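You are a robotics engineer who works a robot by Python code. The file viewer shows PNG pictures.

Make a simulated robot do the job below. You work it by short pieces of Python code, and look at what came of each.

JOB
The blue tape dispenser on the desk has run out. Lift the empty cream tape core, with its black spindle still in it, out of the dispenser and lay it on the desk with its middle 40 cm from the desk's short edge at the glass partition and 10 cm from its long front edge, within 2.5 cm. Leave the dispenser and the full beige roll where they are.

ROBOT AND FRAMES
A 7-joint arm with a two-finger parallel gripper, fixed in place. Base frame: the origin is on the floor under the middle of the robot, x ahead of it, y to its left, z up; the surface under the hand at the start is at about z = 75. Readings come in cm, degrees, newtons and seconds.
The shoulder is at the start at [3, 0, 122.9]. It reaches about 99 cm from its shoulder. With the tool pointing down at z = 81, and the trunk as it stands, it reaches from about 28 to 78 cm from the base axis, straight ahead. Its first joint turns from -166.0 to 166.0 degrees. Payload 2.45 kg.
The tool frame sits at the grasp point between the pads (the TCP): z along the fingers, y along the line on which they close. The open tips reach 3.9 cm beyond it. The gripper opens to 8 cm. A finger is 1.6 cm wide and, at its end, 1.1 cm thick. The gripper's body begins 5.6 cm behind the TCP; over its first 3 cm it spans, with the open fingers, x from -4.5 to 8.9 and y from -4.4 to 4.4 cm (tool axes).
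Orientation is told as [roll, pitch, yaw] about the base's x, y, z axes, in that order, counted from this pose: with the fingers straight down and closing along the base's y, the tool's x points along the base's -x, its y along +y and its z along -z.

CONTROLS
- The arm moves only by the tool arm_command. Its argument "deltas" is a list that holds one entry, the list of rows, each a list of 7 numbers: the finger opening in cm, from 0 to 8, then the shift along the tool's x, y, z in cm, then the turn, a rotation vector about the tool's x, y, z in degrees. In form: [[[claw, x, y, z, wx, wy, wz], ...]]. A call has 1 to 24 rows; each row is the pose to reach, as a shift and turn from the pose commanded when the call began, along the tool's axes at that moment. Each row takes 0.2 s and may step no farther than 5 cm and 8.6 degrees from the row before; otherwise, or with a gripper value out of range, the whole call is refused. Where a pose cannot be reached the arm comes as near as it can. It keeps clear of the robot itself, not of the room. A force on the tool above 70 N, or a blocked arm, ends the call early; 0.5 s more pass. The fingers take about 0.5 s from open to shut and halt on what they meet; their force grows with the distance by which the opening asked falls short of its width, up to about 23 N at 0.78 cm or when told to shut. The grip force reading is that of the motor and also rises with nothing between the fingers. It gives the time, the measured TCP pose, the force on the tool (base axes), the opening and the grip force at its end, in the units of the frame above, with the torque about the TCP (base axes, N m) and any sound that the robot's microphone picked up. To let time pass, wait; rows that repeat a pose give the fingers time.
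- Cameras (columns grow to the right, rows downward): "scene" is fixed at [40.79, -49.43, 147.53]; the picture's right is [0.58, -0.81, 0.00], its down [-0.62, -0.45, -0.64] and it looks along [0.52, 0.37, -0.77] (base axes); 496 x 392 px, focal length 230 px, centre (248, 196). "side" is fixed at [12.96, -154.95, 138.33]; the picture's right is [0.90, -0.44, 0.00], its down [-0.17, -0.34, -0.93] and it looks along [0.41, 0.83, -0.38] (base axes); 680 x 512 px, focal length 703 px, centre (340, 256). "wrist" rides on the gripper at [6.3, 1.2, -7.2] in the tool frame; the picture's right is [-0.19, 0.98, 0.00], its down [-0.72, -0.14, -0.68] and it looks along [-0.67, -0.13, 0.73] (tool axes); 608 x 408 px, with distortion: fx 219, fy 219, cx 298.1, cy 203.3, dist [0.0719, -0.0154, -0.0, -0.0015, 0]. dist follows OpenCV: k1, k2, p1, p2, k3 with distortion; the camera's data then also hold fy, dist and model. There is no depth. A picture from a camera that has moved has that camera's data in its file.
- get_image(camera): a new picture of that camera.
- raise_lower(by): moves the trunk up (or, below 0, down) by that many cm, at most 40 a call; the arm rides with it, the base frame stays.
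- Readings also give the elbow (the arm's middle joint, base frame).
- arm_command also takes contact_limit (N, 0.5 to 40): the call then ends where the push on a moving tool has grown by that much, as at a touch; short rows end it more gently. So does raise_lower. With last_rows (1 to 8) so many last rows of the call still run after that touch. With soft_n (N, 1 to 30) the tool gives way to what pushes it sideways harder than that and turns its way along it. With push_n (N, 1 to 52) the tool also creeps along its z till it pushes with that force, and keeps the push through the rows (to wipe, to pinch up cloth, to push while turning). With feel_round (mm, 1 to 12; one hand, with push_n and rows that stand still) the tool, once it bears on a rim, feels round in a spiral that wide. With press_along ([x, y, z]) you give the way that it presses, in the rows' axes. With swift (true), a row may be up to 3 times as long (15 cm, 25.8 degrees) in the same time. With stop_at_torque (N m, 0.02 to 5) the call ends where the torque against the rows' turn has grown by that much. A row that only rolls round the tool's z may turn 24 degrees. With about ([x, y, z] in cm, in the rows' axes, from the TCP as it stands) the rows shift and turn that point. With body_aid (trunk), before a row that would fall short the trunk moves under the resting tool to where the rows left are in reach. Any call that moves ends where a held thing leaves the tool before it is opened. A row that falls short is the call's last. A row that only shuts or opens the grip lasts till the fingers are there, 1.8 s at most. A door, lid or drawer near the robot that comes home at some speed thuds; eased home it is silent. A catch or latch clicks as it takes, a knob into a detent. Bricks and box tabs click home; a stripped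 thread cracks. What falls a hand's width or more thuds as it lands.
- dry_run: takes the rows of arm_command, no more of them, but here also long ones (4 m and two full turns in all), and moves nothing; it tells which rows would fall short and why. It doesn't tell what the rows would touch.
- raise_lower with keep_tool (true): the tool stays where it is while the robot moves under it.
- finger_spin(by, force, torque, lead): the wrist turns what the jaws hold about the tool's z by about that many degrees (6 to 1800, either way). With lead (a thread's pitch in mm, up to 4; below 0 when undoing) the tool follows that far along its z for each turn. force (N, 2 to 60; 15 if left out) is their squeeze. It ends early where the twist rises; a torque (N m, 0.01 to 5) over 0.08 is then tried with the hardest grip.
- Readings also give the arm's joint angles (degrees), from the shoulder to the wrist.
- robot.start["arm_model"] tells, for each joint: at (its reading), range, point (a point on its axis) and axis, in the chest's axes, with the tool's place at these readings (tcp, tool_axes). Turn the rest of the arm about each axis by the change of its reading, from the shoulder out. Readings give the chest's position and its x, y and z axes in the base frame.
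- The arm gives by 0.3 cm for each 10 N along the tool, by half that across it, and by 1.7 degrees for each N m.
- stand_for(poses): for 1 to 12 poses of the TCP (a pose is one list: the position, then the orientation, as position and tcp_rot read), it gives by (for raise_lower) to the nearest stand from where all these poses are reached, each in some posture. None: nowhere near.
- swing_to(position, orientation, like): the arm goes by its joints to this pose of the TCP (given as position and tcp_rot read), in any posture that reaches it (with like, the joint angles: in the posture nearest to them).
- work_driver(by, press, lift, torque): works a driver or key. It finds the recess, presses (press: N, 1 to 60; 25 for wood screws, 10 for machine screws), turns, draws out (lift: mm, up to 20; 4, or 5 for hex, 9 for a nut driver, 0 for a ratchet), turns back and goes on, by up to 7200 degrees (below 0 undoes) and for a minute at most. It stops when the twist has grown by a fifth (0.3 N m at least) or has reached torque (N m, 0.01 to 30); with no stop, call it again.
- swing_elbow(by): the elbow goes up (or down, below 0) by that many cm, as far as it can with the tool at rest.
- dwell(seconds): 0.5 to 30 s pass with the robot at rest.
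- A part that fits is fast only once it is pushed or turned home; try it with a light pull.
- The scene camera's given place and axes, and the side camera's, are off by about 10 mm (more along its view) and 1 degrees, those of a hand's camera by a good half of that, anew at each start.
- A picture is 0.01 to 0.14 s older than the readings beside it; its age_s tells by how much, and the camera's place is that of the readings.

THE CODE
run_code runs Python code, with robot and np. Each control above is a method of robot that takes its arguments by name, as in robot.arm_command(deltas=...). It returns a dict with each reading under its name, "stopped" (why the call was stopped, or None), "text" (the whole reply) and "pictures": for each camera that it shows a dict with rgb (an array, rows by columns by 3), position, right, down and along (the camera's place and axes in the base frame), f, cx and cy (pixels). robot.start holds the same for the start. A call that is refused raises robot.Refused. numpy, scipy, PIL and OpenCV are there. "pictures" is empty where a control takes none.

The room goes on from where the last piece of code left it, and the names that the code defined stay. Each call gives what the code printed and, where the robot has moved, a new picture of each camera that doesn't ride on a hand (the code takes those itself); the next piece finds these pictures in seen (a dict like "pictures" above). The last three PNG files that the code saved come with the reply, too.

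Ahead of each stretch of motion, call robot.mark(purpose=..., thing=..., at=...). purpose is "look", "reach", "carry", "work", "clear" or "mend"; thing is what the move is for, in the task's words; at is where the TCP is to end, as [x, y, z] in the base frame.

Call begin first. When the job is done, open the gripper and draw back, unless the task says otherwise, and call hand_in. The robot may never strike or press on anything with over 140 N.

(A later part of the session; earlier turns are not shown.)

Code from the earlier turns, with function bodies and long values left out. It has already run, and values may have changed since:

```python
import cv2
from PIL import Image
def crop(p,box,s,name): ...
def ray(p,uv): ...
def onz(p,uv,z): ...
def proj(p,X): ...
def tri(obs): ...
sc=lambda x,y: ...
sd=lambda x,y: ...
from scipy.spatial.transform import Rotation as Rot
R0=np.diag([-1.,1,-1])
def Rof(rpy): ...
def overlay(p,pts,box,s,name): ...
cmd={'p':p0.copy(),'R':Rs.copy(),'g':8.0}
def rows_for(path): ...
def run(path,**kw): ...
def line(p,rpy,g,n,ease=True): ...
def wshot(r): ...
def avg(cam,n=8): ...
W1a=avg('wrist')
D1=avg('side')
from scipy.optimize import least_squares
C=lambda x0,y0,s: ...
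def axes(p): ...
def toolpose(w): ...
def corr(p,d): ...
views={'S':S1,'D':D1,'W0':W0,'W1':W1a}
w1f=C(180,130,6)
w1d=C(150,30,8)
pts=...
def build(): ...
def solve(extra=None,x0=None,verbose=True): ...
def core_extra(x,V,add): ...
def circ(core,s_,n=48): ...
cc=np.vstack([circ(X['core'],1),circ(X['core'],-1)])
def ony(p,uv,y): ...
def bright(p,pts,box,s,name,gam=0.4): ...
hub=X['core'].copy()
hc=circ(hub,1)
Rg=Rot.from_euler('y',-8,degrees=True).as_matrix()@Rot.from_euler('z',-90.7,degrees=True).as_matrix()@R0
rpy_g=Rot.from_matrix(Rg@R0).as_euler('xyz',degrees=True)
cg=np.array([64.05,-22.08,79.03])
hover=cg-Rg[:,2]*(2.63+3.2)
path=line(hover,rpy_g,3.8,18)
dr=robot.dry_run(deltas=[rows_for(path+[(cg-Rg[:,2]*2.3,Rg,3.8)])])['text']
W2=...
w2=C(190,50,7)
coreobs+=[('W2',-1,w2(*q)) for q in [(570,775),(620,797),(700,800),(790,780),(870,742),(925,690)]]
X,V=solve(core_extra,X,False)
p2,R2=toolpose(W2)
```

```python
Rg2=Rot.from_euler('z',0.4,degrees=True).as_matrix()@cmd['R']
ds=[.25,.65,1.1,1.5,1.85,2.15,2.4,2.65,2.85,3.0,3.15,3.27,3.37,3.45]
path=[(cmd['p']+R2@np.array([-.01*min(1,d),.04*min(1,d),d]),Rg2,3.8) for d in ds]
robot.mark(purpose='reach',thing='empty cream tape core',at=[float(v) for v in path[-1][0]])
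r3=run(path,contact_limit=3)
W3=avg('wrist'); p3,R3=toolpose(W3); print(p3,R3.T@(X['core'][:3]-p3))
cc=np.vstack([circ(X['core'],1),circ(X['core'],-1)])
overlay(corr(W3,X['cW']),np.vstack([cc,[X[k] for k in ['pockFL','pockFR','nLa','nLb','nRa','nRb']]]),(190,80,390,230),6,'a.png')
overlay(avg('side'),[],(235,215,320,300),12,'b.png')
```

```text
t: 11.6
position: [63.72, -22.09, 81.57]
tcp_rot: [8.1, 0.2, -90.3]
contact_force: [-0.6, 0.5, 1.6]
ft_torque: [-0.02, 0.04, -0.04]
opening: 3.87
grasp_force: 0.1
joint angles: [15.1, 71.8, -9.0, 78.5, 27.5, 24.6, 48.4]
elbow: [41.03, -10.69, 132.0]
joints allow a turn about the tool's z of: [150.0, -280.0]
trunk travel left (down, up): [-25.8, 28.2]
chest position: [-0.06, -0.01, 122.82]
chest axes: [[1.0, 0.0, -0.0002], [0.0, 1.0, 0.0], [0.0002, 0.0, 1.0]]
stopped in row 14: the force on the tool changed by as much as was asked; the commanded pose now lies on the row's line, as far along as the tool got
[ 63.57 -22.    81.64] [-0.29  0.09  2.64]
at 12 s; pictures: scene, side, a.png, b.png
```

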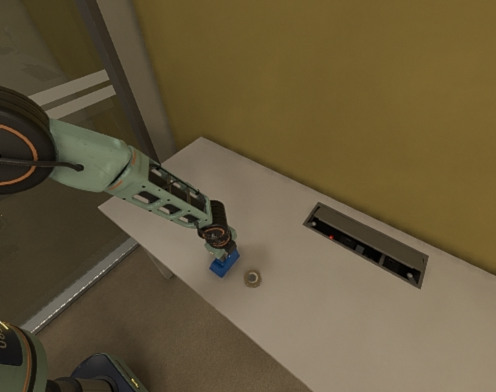

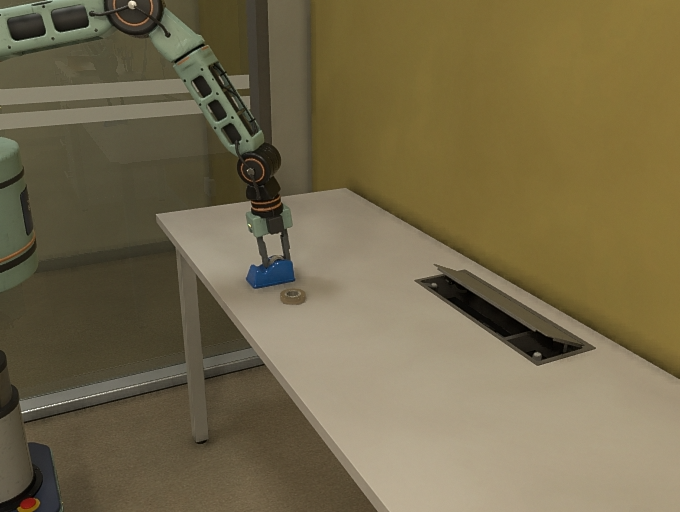

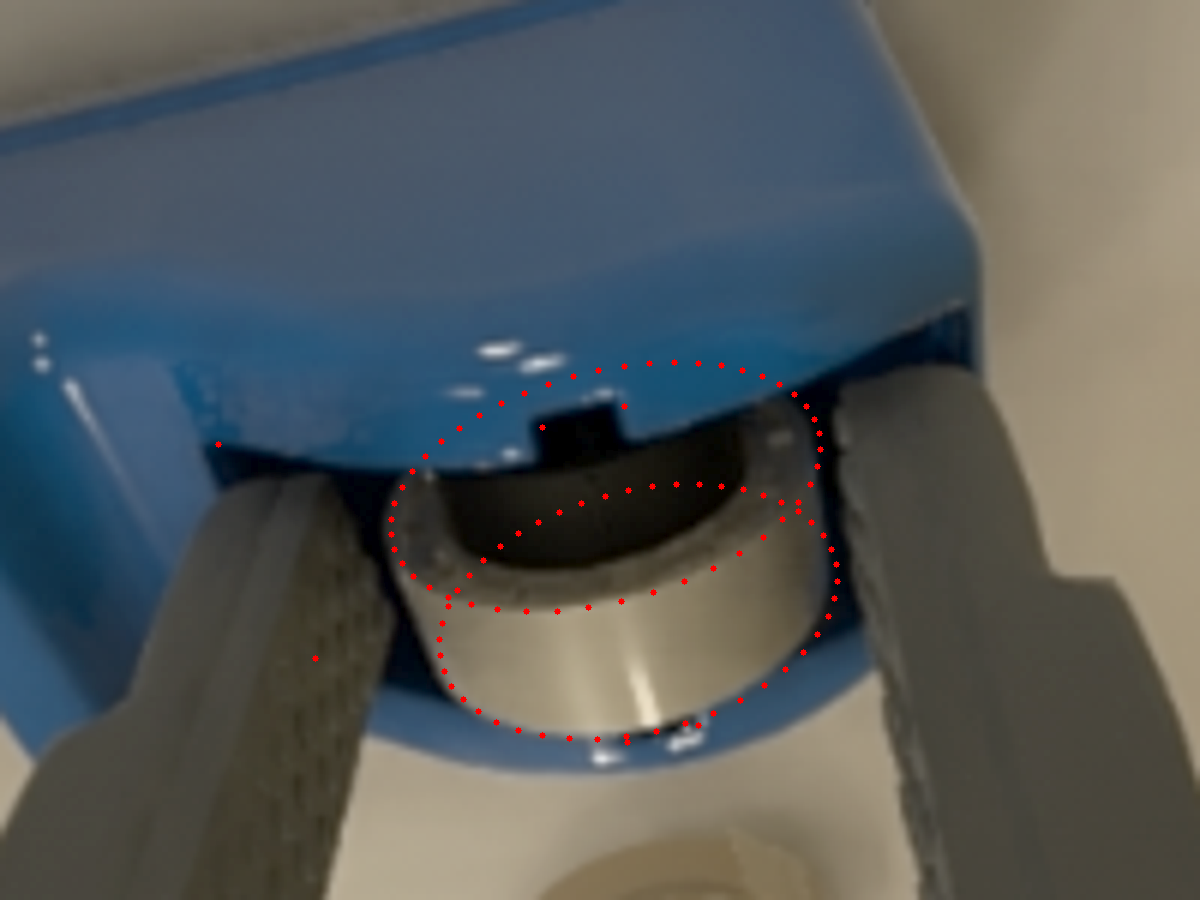

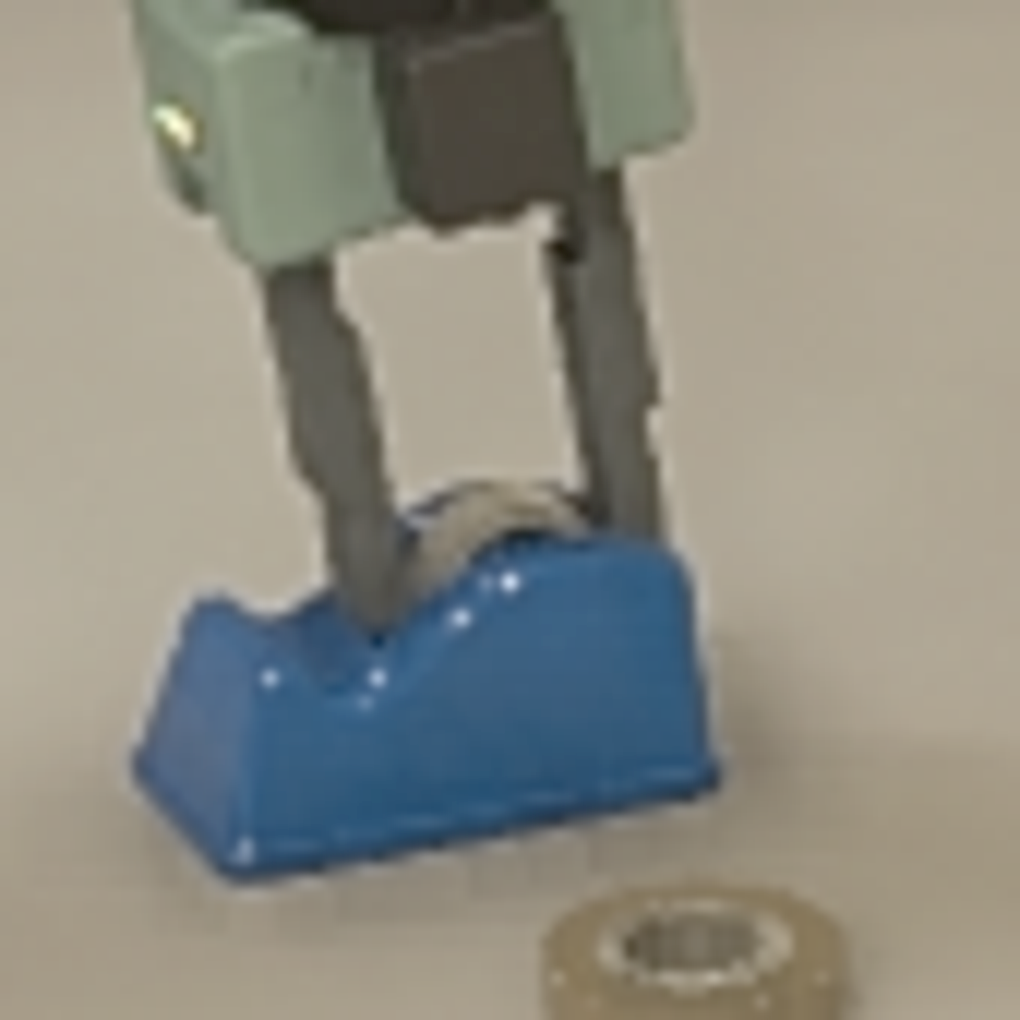

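```python
cmd['R']=Rg2
zt=Rg2[:,2]; b=cmd['p'].copy()
robot.mark(purpose='reach',thing='empty cream tape core',at=[float(v) for v in b+zt*.35])
r4=run([(b+zt*d,Rg2,3.48) for d in (0,.08,.17,.26,.35)],contact_limit=3)
cmd['R']=Rg2
r5=run([(cmd['p'].copy(),Rg2,2.95)])
W4=avg('wrist'); p4,R4=toolpose(W4); print(p4,R4.T@(X['core'][:3]-p4))
overlay(corr(W4,X['cW']),np.vstack([cc,[X[k] for k in ['pockFL','pockFR','nLa','nLb','nRa','nRb']]]),(190,80,390,230),6,'a.png')
```

```text
t: 13.0
position: [63.7, -22.07, 81.55]
tcp_rot: [7.9, 0.3, -90.4]
contact_force: [0.0, -0.5, -0.7]
ft_torque: [0.01, 0.01, 0.0]
opening: 3.51
grasp_force: 0.0
joint angles: [15.0, 71.9, -9.2, 78.3, 27.5, 24.8, 48.5]
elbow: [40.79, -10.97, 131.71]
joints allow a turn about the tool's z of: [150.0, -280.0]
trunk travel left (down, up): [-25.8, 28.2]
chest position: [-0.01, -0.03, 122.81]
chest axes: [[1.0, 0.0, -0.0007], [0.0, 1.0, 0.0002], [0.0007, -0.0002, 1.0]]
stopped in row 3: the force on the tool changed by as much as was asked; the commanded pose now lies on the row's line, as far along as the tool got
t: 13.4
position: [63.66, -22.12, 81.58]
tcp_rot: [7.9, 0.2, -90.3]
contact_force: [0.3, 0.5, -0.1]
mean force: [-0.41, -0.11, -0.04]
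ft_torque: [0.03, 0.0, -0.01]
opening: 3.41
grasp_force: 9.8
joint angles: [15.1, 71.9, -9.2, 78.3, 27.5, 24.9, 48.5]
elbow: [41.32, -11.0, 131.89]
joints allow a turn about the tool's z of: [150.0, -280.0]
trunk travel left (down, up): [-25.8, 28.2]
chest position: [-0.04, -0.02, 122.82]
chest axes: [[1.0, 0.0, -0.0004], [0.0, 1.0, 0.0001], [0.0004, -0.0001, 1.0]]
[ 63.69 -22.08  81.6 ] [-0.21 -0.02  2.58]
at 13 s; pictures: scene, side, a.png
```

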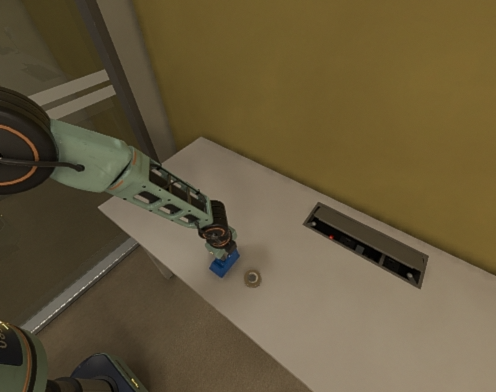

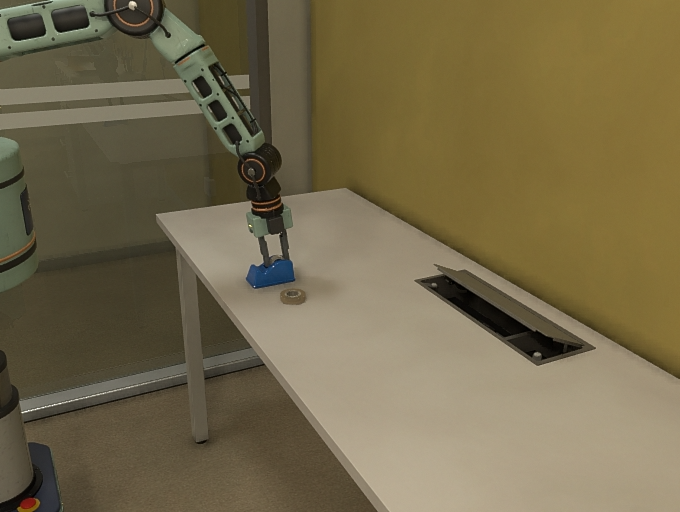

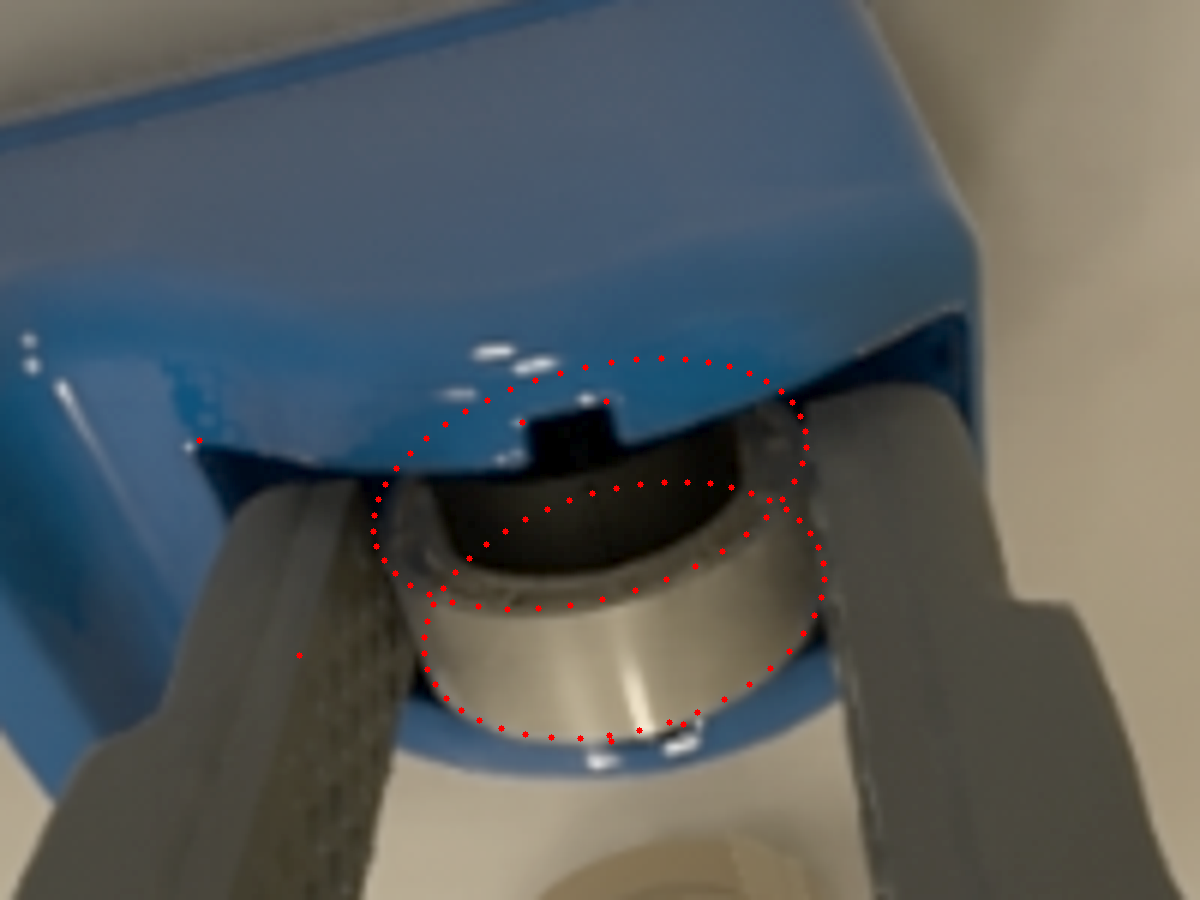

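```python
b=cmd['p'].copy()
robot.mark(purpose='carry',thing='empty cream tape core with its spindle',at=[float(v) for v in b+[0,0,4.5]])
r6=run([(b+[0,0,d],Rg2,2.95) for d in (.15,.4,.75,1.15,1.6,2.1,2.6,3.1,3.6,4.1,4.5)],contact_limit=5)
W5=avg('wrist'); p5,R5=toolpose(W5)
core_t=R4.T@(X['core'][:3]-p4); cc_t=(cc-p4)@R4
overlay(corr(W5,X['cW']),p5+cc_t@R5.T,(190,60,390,230),6,'a.png')
overlay(avg('side'),[],(235,215,320,300),12,'b.png')
```

```text
t: 15.6
position: [63.73, -21.92, 84.83]
tcp_rot: [7.9, 0.1, -90.4]
contact_force: [-0.5, 0.0, -0.1]
ft_torque: [0.01, 0.02, 0.02]
opening: 2.95
grasp_force: 0.1
joint angles: [14.4, 68.0, -9.9, 81.0, 27.2, 26.2, 48.9]
elbow: [40.66, -10.69, 134.61]
joints allow a turn about the tool's z of: [150.0, -280.0]
trunk travel left (down, up): [-25.8, 28.2]
chest position: [-0.05, -0.01, 122.82]
chest axes: [[1.0, 0.0, -0.0003], [0.0, 1.0, 0.0], [0.0003, 0.0, 1.0]]
stopped in row 9: the held thing left the tool; the commanded pose is now the measured one
at 16 s; pictures: scene, side, a.png, b.png
```

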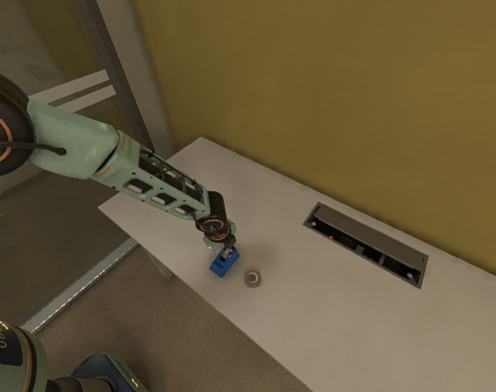

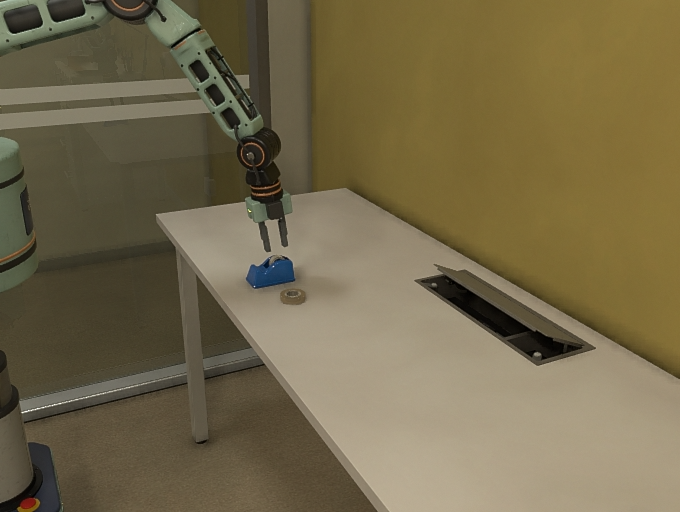

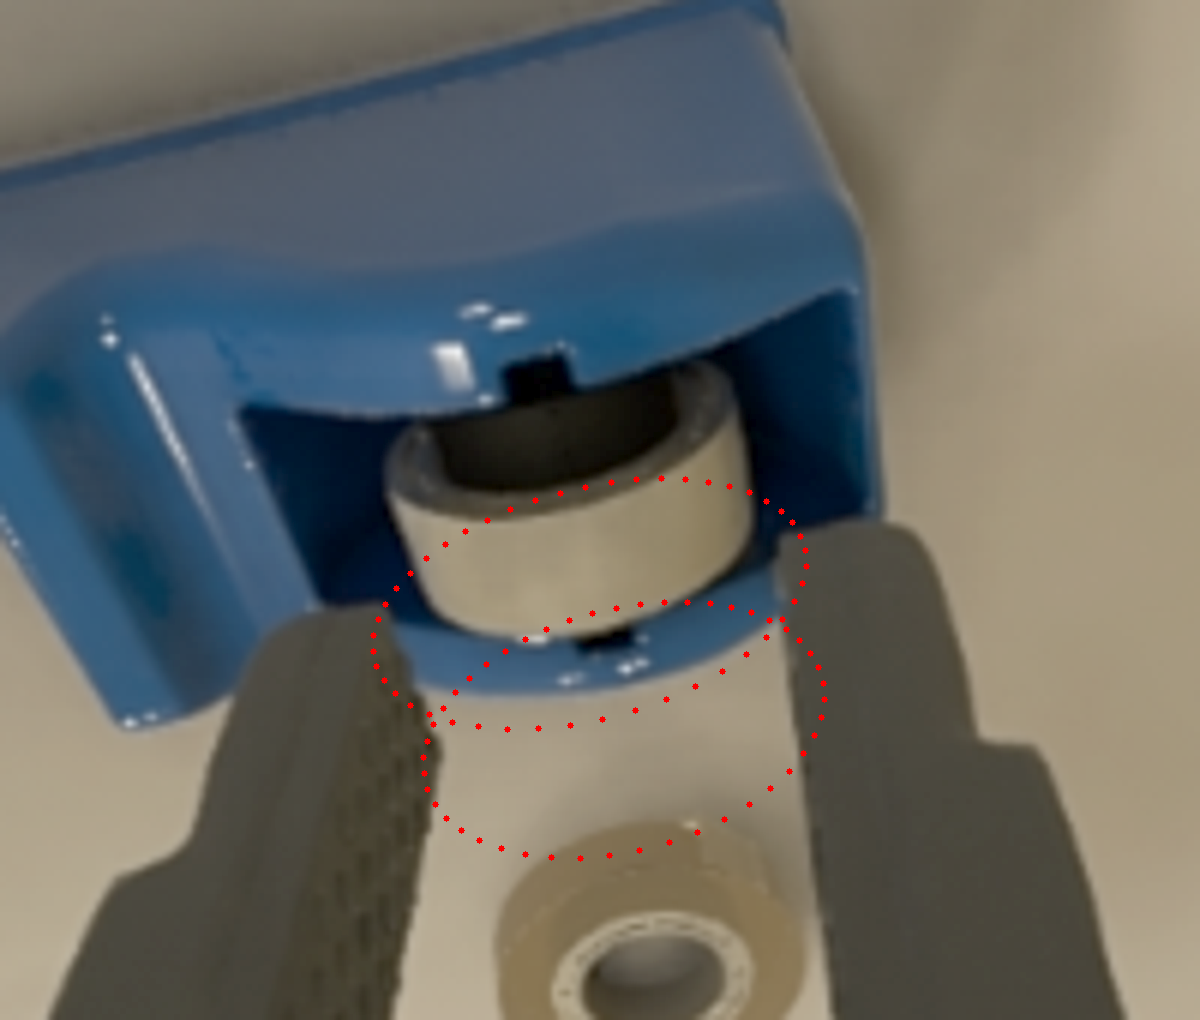

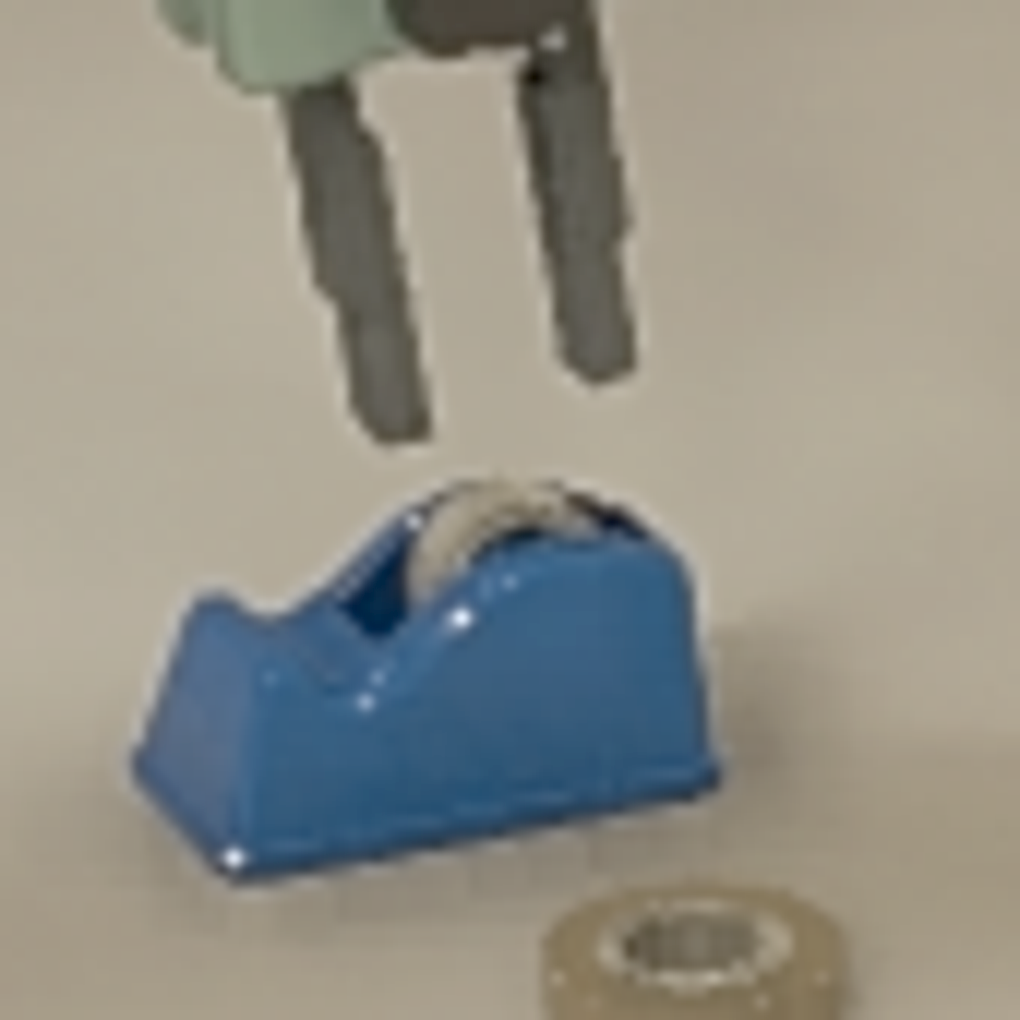

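```python
def toolcam(w):
    c=corr(w,X['cW']); p,R=toolpose(w); q=dict(c); q['position']=R.T@(c['position']-p)
    for k in('right','down','along'): q[k]=R.T@c[k]
    return q
def onx(p,uv,x):
    d=ray(p,uv); return p['position']+d*(x-p['position'][0])/d[0]
T=toolcam(W1a)
print('finger outline at 3.91')
for q in [(908,86),(955,72),(1000,67),(1035,78),(1060,120),(1085,190),(1113,270),(1175,280)]: print(onx(T,w1f(*q),.78))
w4=C(190,80,6); w5=C(190,60,6)
print('W3',[onx(T,w4(*q),x) for q,x in [((328,477),.73),((838,387),.73),((205,445),1.07),((970,305),1.07)]])
print('W4',[onx(T,w4(*q),x) for q,x in [((355,480),.73),((800,402),.73),((197,447),1.07),((968,313),1.07)]])
print('W5',[onx(T,w5(*q),x) for q,x in [((385,605),.73),((782,535),.73),((243,408),1.0),((855,288),1.0)]])
D5=avg('side'); S5=avg('scene')
def shift(a,b,box):
    f=lambda p:cv2.cvtColor(np.asarray(p['rgb'],np.float32)[box[1]:box[3],box[0]:box[2]],cv2.COLOR_RGB2GRAY)
    M=np.eye(2,3,dtype=np.float32); return cv2.findTransformECC(f(a),f(b),M,cv2.MOTION_TRANSLATION)[1][:,2]
print('dispenser shift px',shift(D1,D5,(240,266,300,291)),'core',shift(D1,D5,(262,253,292,268)))
overlay(corr(W5,X['cW']),np.vstack([cc,[X[k] for k in ['pockFL','pockFR','nLa','nLb','nRa','nRb']]]),(220,90,350,190),9,'a.png')
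bright(W5,[],(220,90,350,190),9,'b.png')
```

```text
finger outline at 3.91
[0.78 2.07 2.53]
[0.78 2.42 2.61]
[0.78 2.75 2.57]
[0.78 2.96 2.32]
[0.78 3.02 1.7 ]
[0.78 3.01 0.81]
[ 0.78  2.99 -0.05]
[ 0.78  3.3  -0.24]
W3 [array([ 0.73, -2.04,  2.6 ]), array([0.73, 2.  , 2.64]), array([ 1.07, -2.96,  2.8 ]), array([1.07, 3.02, 2.86])]
W4 [array([ 0.73, -1.8 ,  2.49]), array([0.73, 1.7 , 2.51]), array([ 1.07, -3.03,  2.79]), array([1.07, 2.99, 2.75])]
W5 [array([ 0.73, -1.54,  2.34]), array([0.73, 1.55, 2.37]), array([ 1.  , -3.41,  5.99]), array([1.  , 2.53, 6.04])]
dispenser shift px [-0.14  0.03] core [-0.04  0.02]
at 16 s; pictures: a.png, b.png
```

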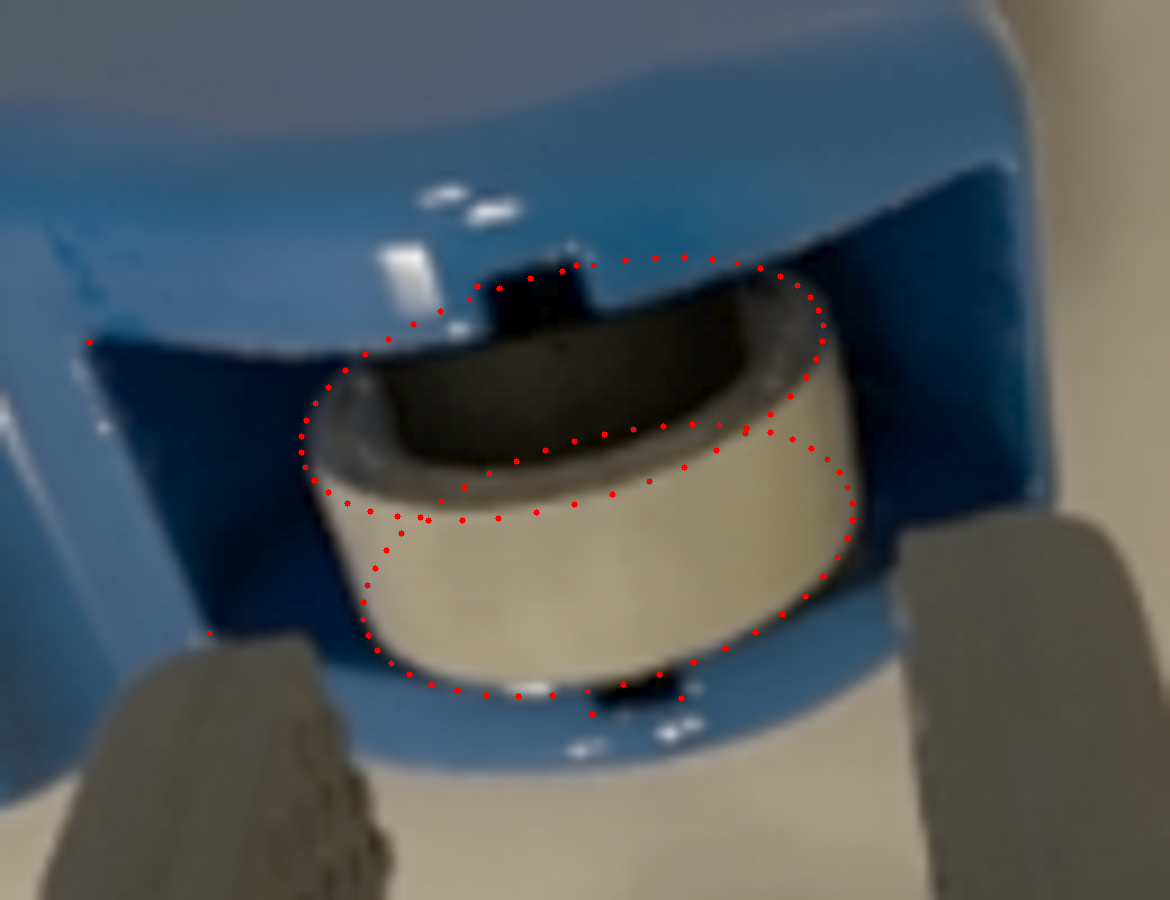

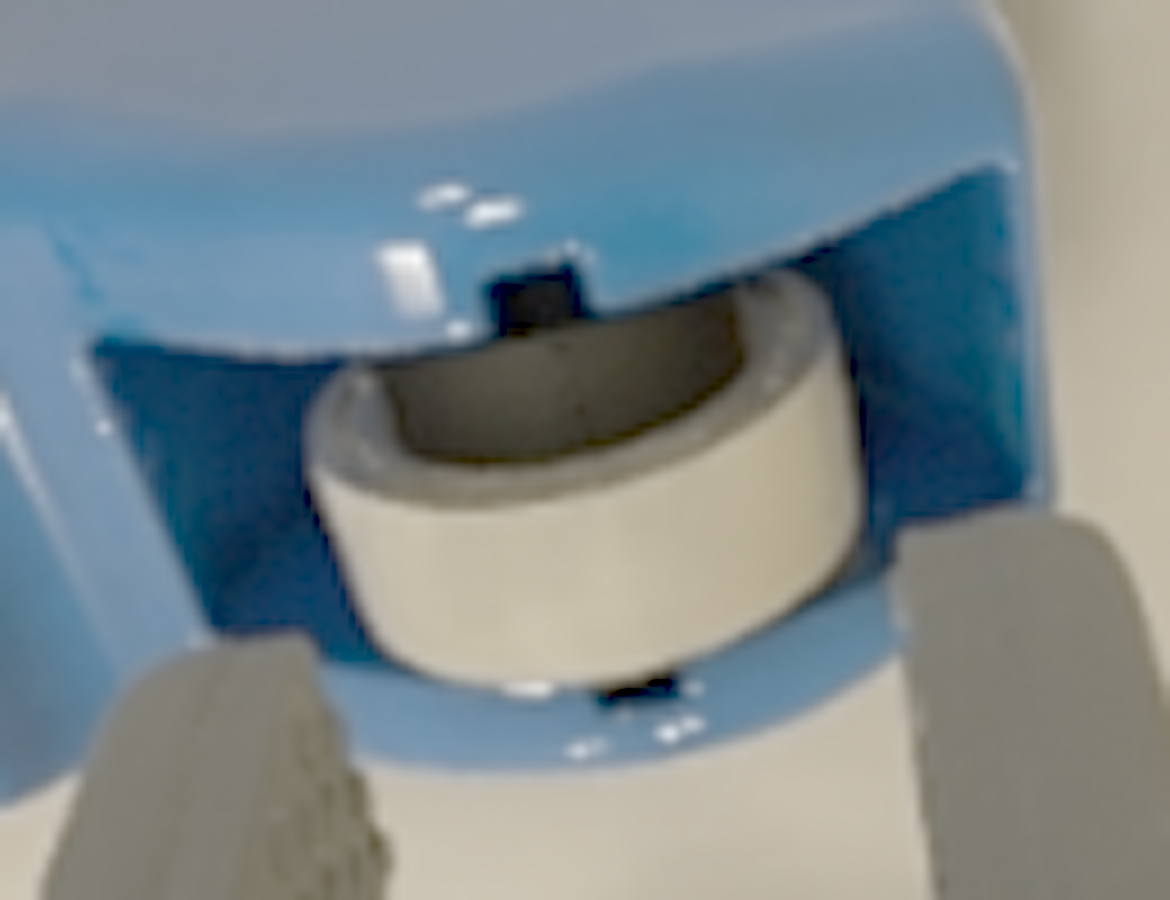

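```python
rpy_l=[0,0,-90.3]; Rl=Rof(rpy_l)
cmd['p']=(np.array(r6['position'])+p5)/2; cmd['R']=Rof((np.array(r6['tcp_rot'])+Rot.from_matrix(R5@R0).as_euler('xyz',degrees=True))/2); print(cmd['p'],p5)
tgt=[63.98,-22.06,82.35]
robot.mark(purpose='mend',thing='empty cream tape core',at=tgt)
path=[(p,R,3.65) for p,R,g in line(tgt,rpy_l,3.65,10)]
r7=run(path,contact_limit=4)
W6=avg('wrist'); p6,R6=toolpose(W6); print(p6,Rot.from_matrix(R6@R0).as_euler('xyz',degrees=True))
def fingerpts(g,dz=0):
    tz=2.63+(g-3.91)*.307
    return np.array([[a,s*(g/2+t),tz+dz] for a in(.8,-.8) for s in(1,-1) for t in(0,1.1)])
overlay(corr(W6,X['cW']),np.vstack([cc,[X[k] for k in ['pockFL','pockFR','nLa','nLb','nRa','nRb']],[[66.95,-20.95,79.3]]]),(210,100,370,220),8,'a.png')
bright(W6,[],(210,100,370,220),8,'b.png',.5)
```

```text
[ 63.71 -21.94  84.85] [ 63.7  -21.97  84.87]
t: 18.0
position: [64.0, -22.13, 82.37]
tcp_rot: [0.3, 0.0, -90.4]
contact_force: [-0.1, 0.2, -0.2]
ft_torque: [0.01, 0.03, 0.0]
opening: 3.61
grasp_force: 0.1
joint angles: [11.1, 74.1, -15.1, 71.8, 24.7, 36.9, 54.9]
elbow: [41.93, -8.84, 130.76]
joints allow a turn about the tool's z of: [140.0, -280.0]
trunk travel left (down, up): [-25.8, 28.2]
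chest position: [-0.04, -0.0, 122.82]
chest axes: [[1.0, 0.0, -0.0004], [0.0, 1.0, -0.0001], [0.0004, 0.0001, 1.0]]
[ 63.97 -21.97  82.44] [  0.22  -0.08 -90.31]
at 18 s; pictures: scene, side, a.png, b.png
```

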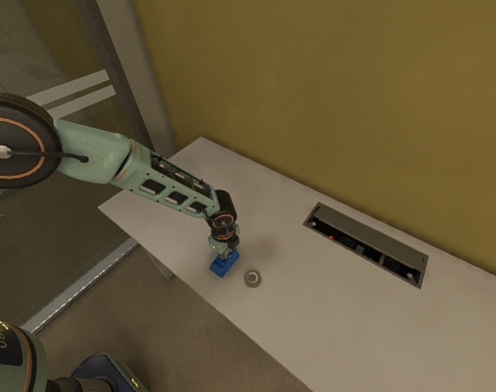

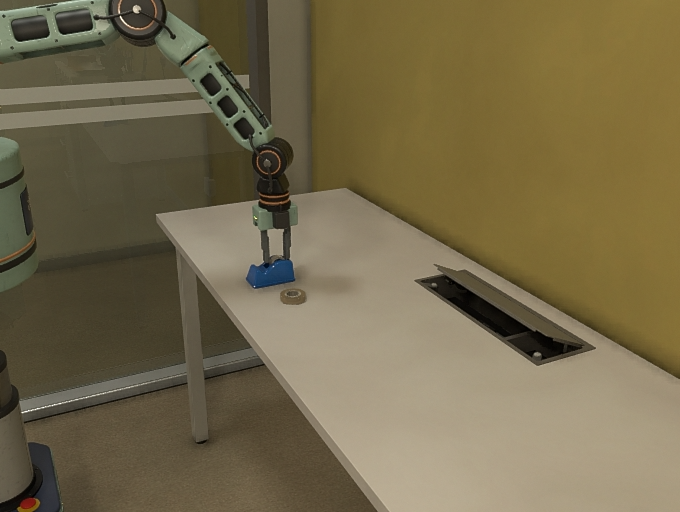

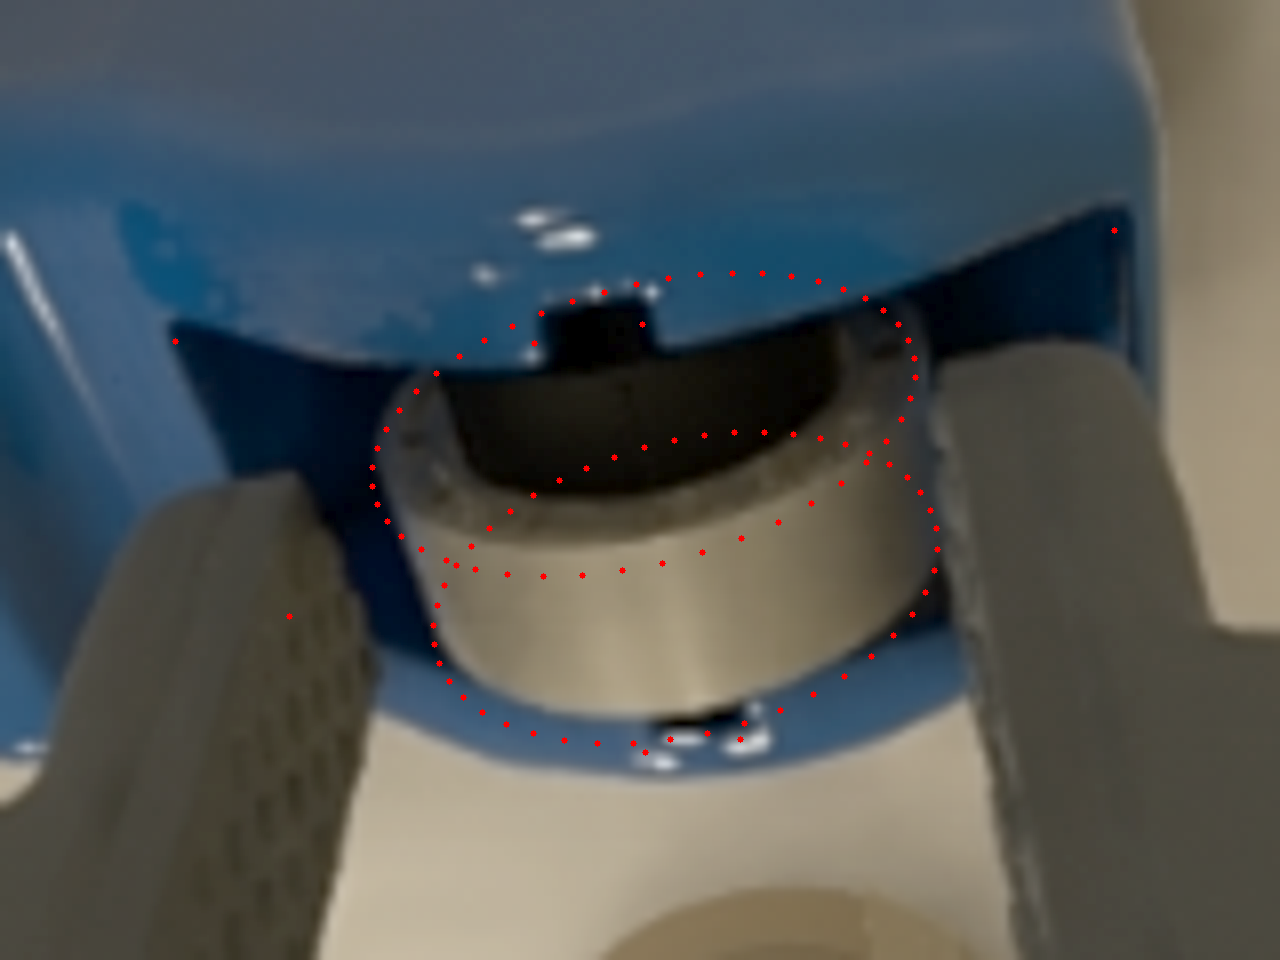

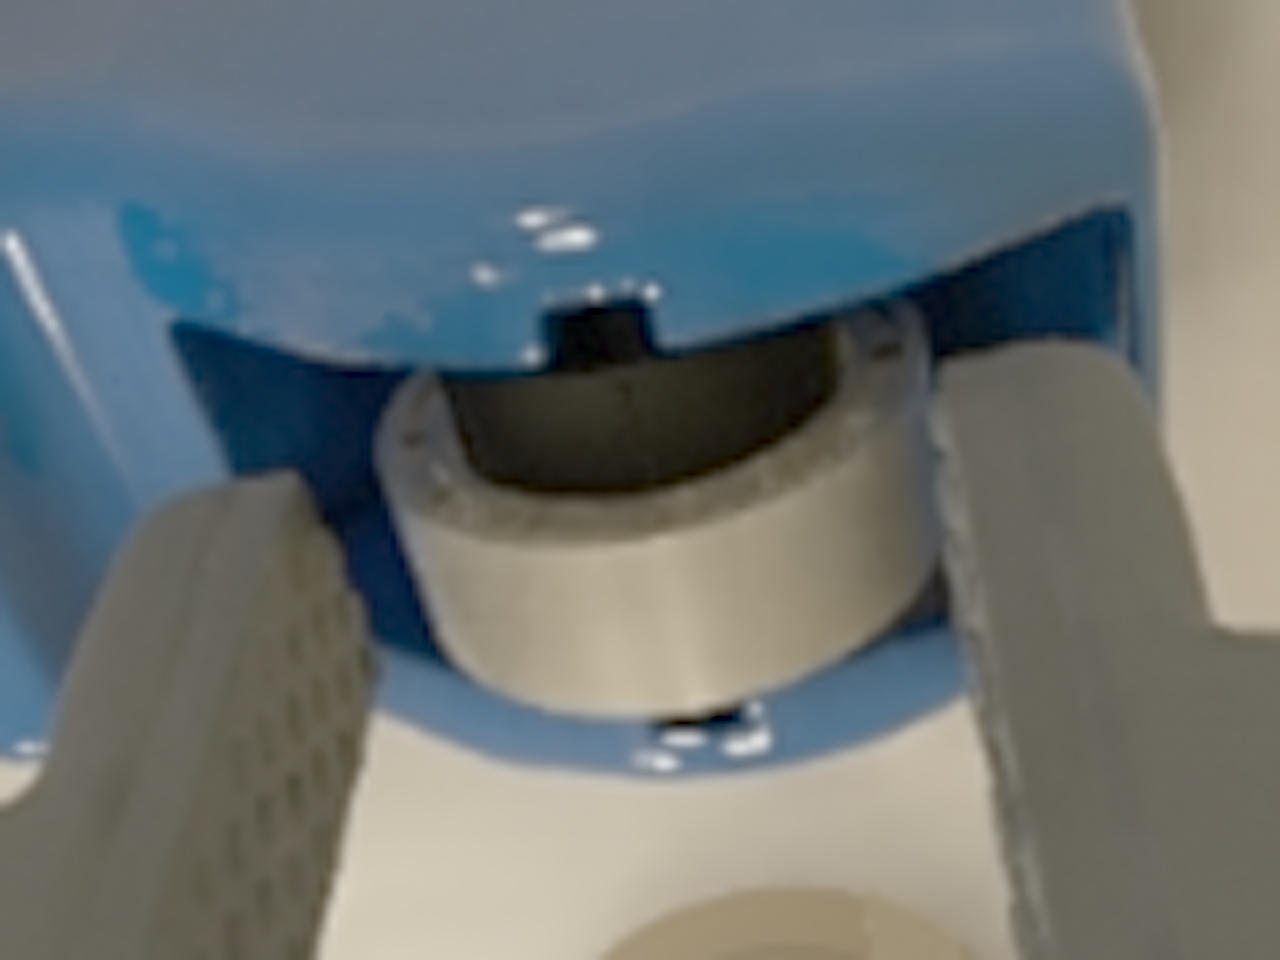

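```python
w6=C(210,100,8)
def fitcore(w,obs,c0,free_ang=False):
    T=toolcam(w)
    def res(v):
        ax=Rot.from_rotvec([0,v[3],v[4]],degrees=True).as_matrix(); e=[]
        t=np.linspace(0,2*np.pi,361)
        for s_,uv in obs:
            ci=v[:3]+np.stack([np.full_like(t,s_*.63),1.74*np.cos(t),1.74*np.sin(t)],1)@ax.T
            q=proj(T,ci); i=np.argmin(np.linalg.norm((q[:-1]+q[1:])/2-uv,axis=1)); d=q[i+1]-q[i]; d/=np.linalg.norm(d); w_=np.array(uv)-q[i]; e.append(d[0]*w_[1]-d[1]*w_[0])
        return np.r_[e,v[3:]/(10 if free_ang else 1)]
    s=least_squares(res,np.r_[c0,0,0]); return s.x,np.abs(s.fun).max()
obs=[(1,w6(*q)) for q in [(376,445),(392,500),(450,532),(550,546),(680,528),(800,482),(880,428),(928,350)]]+[(-1,w6(*q)) for q in [(460,672),(520,705),(620,718),(740,703),(850,655),(920,595)]]
print(fitcore(W6,obs,[-.2,0,3.3]))
T=toolcam(W6)
F=[(X['pockFL'],(170,325)),(np.array([66.96,-20.95,79.3]),(1130,205)),(X['nLa'],(543,312)),(X['nLb'],(648,295)),(X['nRa'],(652,732)),(X['nRb'],(752,718))]
s=least_squares(lambda v:np.concatenate([proj(T,R6.T@(P_-v))[0]-w6(*uv) for P_,uv in F]+[[(v[2]-82.39)/.1]]),p6); print(s.x,s.fun)
for P_,uv in F: print(R6.T@(P_-s.x))
print(onx(T,w6(298,472),.73),onx(T,w6(938,362),.73))
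```

```text
(array([-0.08,  0.13,  3.34, -0.2 , -0.31]), np.float64(0.4765977911169969))
[ 63.89 -22.14  82.41] [ 0.64 -0.94  0.1  -0.48 -0.4   0.47  0.25  0.16 -0.04  0.34 -0.55  0.48
  0.17]
[ 1.2  -2.79  3.94]
[1.21 3.05 3.12]
[ 1.64 -0.17  2.17]
[1.56 0.4  2.33]
[-1.24 -0.19  2.11]
[-1.39  0.41  2.27]
[ 0.73 -1.92  2.61] [0.73 1.89 2.61]
at 18 s; pictures: none, as the robot has not moved
```

```python
b=cmd['p'].copy()
path=[(b+[.09*min(1,d/.25),.03*min(1,d/.25),-d],Rl,3.65) for d in (.1,.25,.4,.55,.7,.85,1.0,1.12,1.24,1.33,1.4)]
robot.mark(purpose='mend',thing='empty cream tape core',at=[float(v) for v in path[-1][0]])
r8=run(path,contact_limit=4)
W7=avg('wrist'); p7,R7=toolpose(W7); print(p7)
def corepts(c):
    t=np.linspace(0,2*np.pi,48)
    return np.vstack([np.array(c)+np.stack([np.full_like(t,s_*.63),1.74*np.cos(t),1.74*np.sin(t)],1) for s_ in(1,-1)])
bright(toolcam(W7),corepts([-.11,.04,1.94]),(210,110,370,230),8,'a.png',.6)
```

```text
t: 20.8
position: [64.16, -22.12, 81.06]
tcp_rot: [0.0, 0.0, -90.3]
contact_force: [-1.6, 0.1, 3.8]
ft_torque: [-0.03, 0.16, 0.0]
opening: 3.61
grasp_force: 0.0
joint angles: [11.2, 75.8, -15.1, 70.2, 24.8, 37.0, 55.1]
elbow: [42.15, -8.53, 129.36]
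joints allow a turn about the tool's z of: [140.0, -280.0]
trunk travel left (down, up): [-25.8, 28.2]
chest position: [-0.07, -0.0, 122.83]
chest axes: [[1.0, 0.0, -0.0001], [0.0, 1.0, 0.0], [0.0001, 0.0, 1.0]]
[ 63.89 -22.09  81.09]
at 21 s; pictures: scene, side, a.png
```

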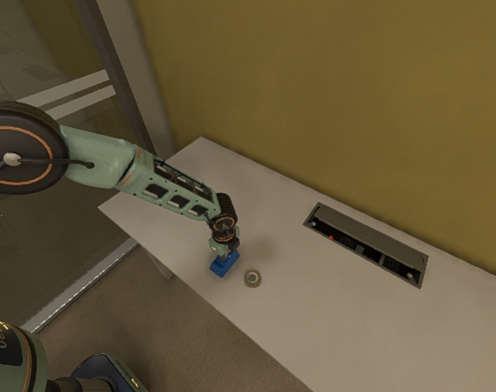

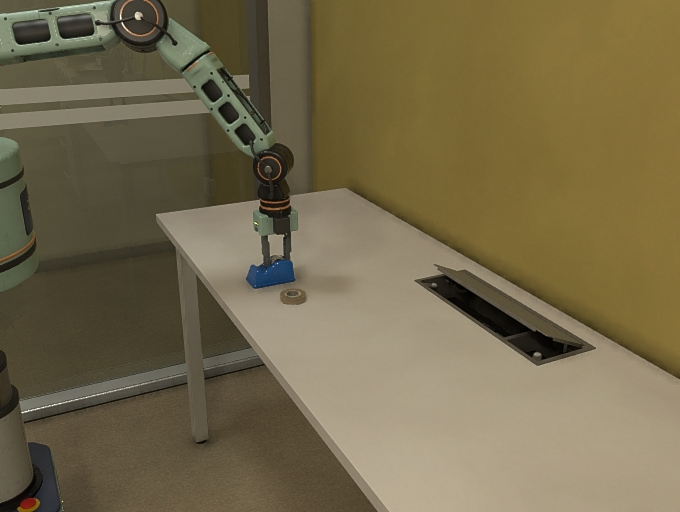

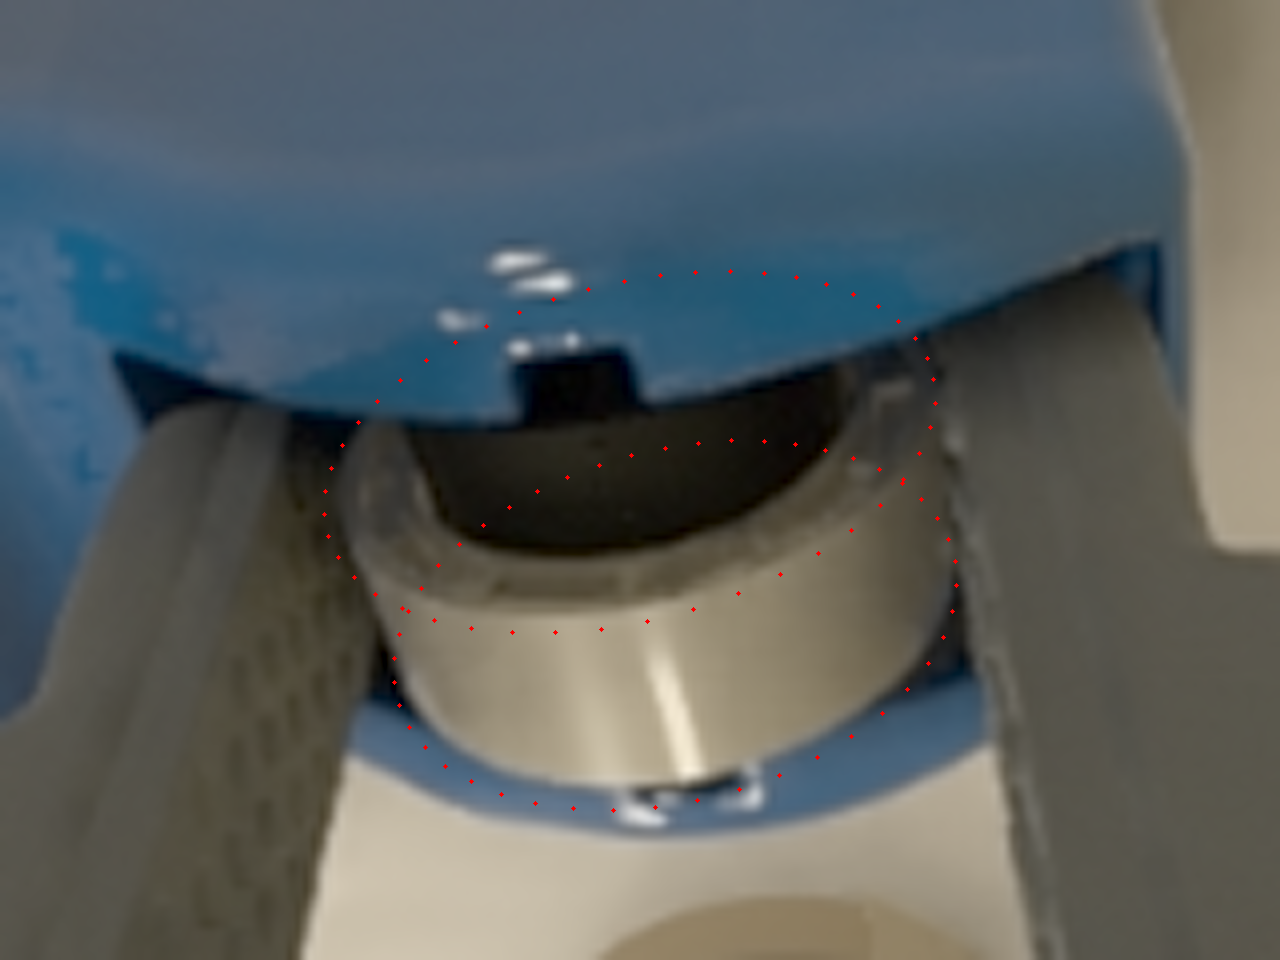

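```python
b=cmd['p'].copy()
robot.mark(purpose='mend',thing='empty cream tape core',at=[float(v) for v in b])
r9=run([(b,Rl,3.0)])
if 3.25<r9['opening']<3.58 and r9['grasp_force']>4:
    robot.mark(purpose='carry',thing='empty cream tape core with its spindle',at=[float(v) for v in b+[0,0,4.6]])
    r10=run([(b+[.02,0,d],Rl,3.0) for d in (.15,.4,.75,1.15,1.6,2.1,2.6,3.1,3.6,4.1,4.6)],contact_limit=8)
W8=avg('wrist')
bright(toolcam(W8),corepts([-.08,.04,2.05]),(210,110,370,230),8,'a.png',.6)
overlay(avg('side'),[],(235,215,320,300),12,'b.png')
```

```text
t: 21.5
position: [64.01, -22.16, 80.85]
tcp_rot: [0.0, -0.1, -90.4]
contact_force: [0.6, 0.4, -1.3]
mean force: [-0.18, 0.09, 0.03]
ft_torque: [0.02, -0.01, -0.04]
opening: 3.43
grasp_force: 9.4
joint angles: [11.2, 76.0, -15.1, 70.1, 24.8, 37.0, 55.2]
elbow: [42.23, -8.87, 129.27]
joints allow a turn about the tool's z of: [140.0, -280.0]
trunk travel left (down, up): [-25.8, 28.2]
chest position: [-0.04, -0.01, 122.82]
chest axes: [[1.0, 0.0, -0.0004], [0.0, 1.0, 0.0], [0.0004, 0.0, 1.0]]
t: 24.2
position: [64.01, -22.16, 85.47]
tcp_rot: [0.0, 0.0, -90.4]
contact_force: [-0.8, -0.5, 0.2]
ft_torque: [0.0, 0.0, 0.01]
opening: 3.43
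grasp_force: 9.0
joint angles: [10.5, 70.6, -15.8, 73.8, 24.2, 38.8, 55.2]
elbow: [41.83, -8.27, 132.77]
joints allow a turn about the tool's z of: [140.0, -280.0]
trunk travel left (down, up): [-25.8, 28.2]
chest position: [-0.05, -0.01, 122.82]
chest axes: [[1.0, 0.0, -0.0003], [0.0, 1.0, 0.0], [0.0003, 0.0, 1.0]]
at 24 s; pictures: scene, side, a.png, b.png
```

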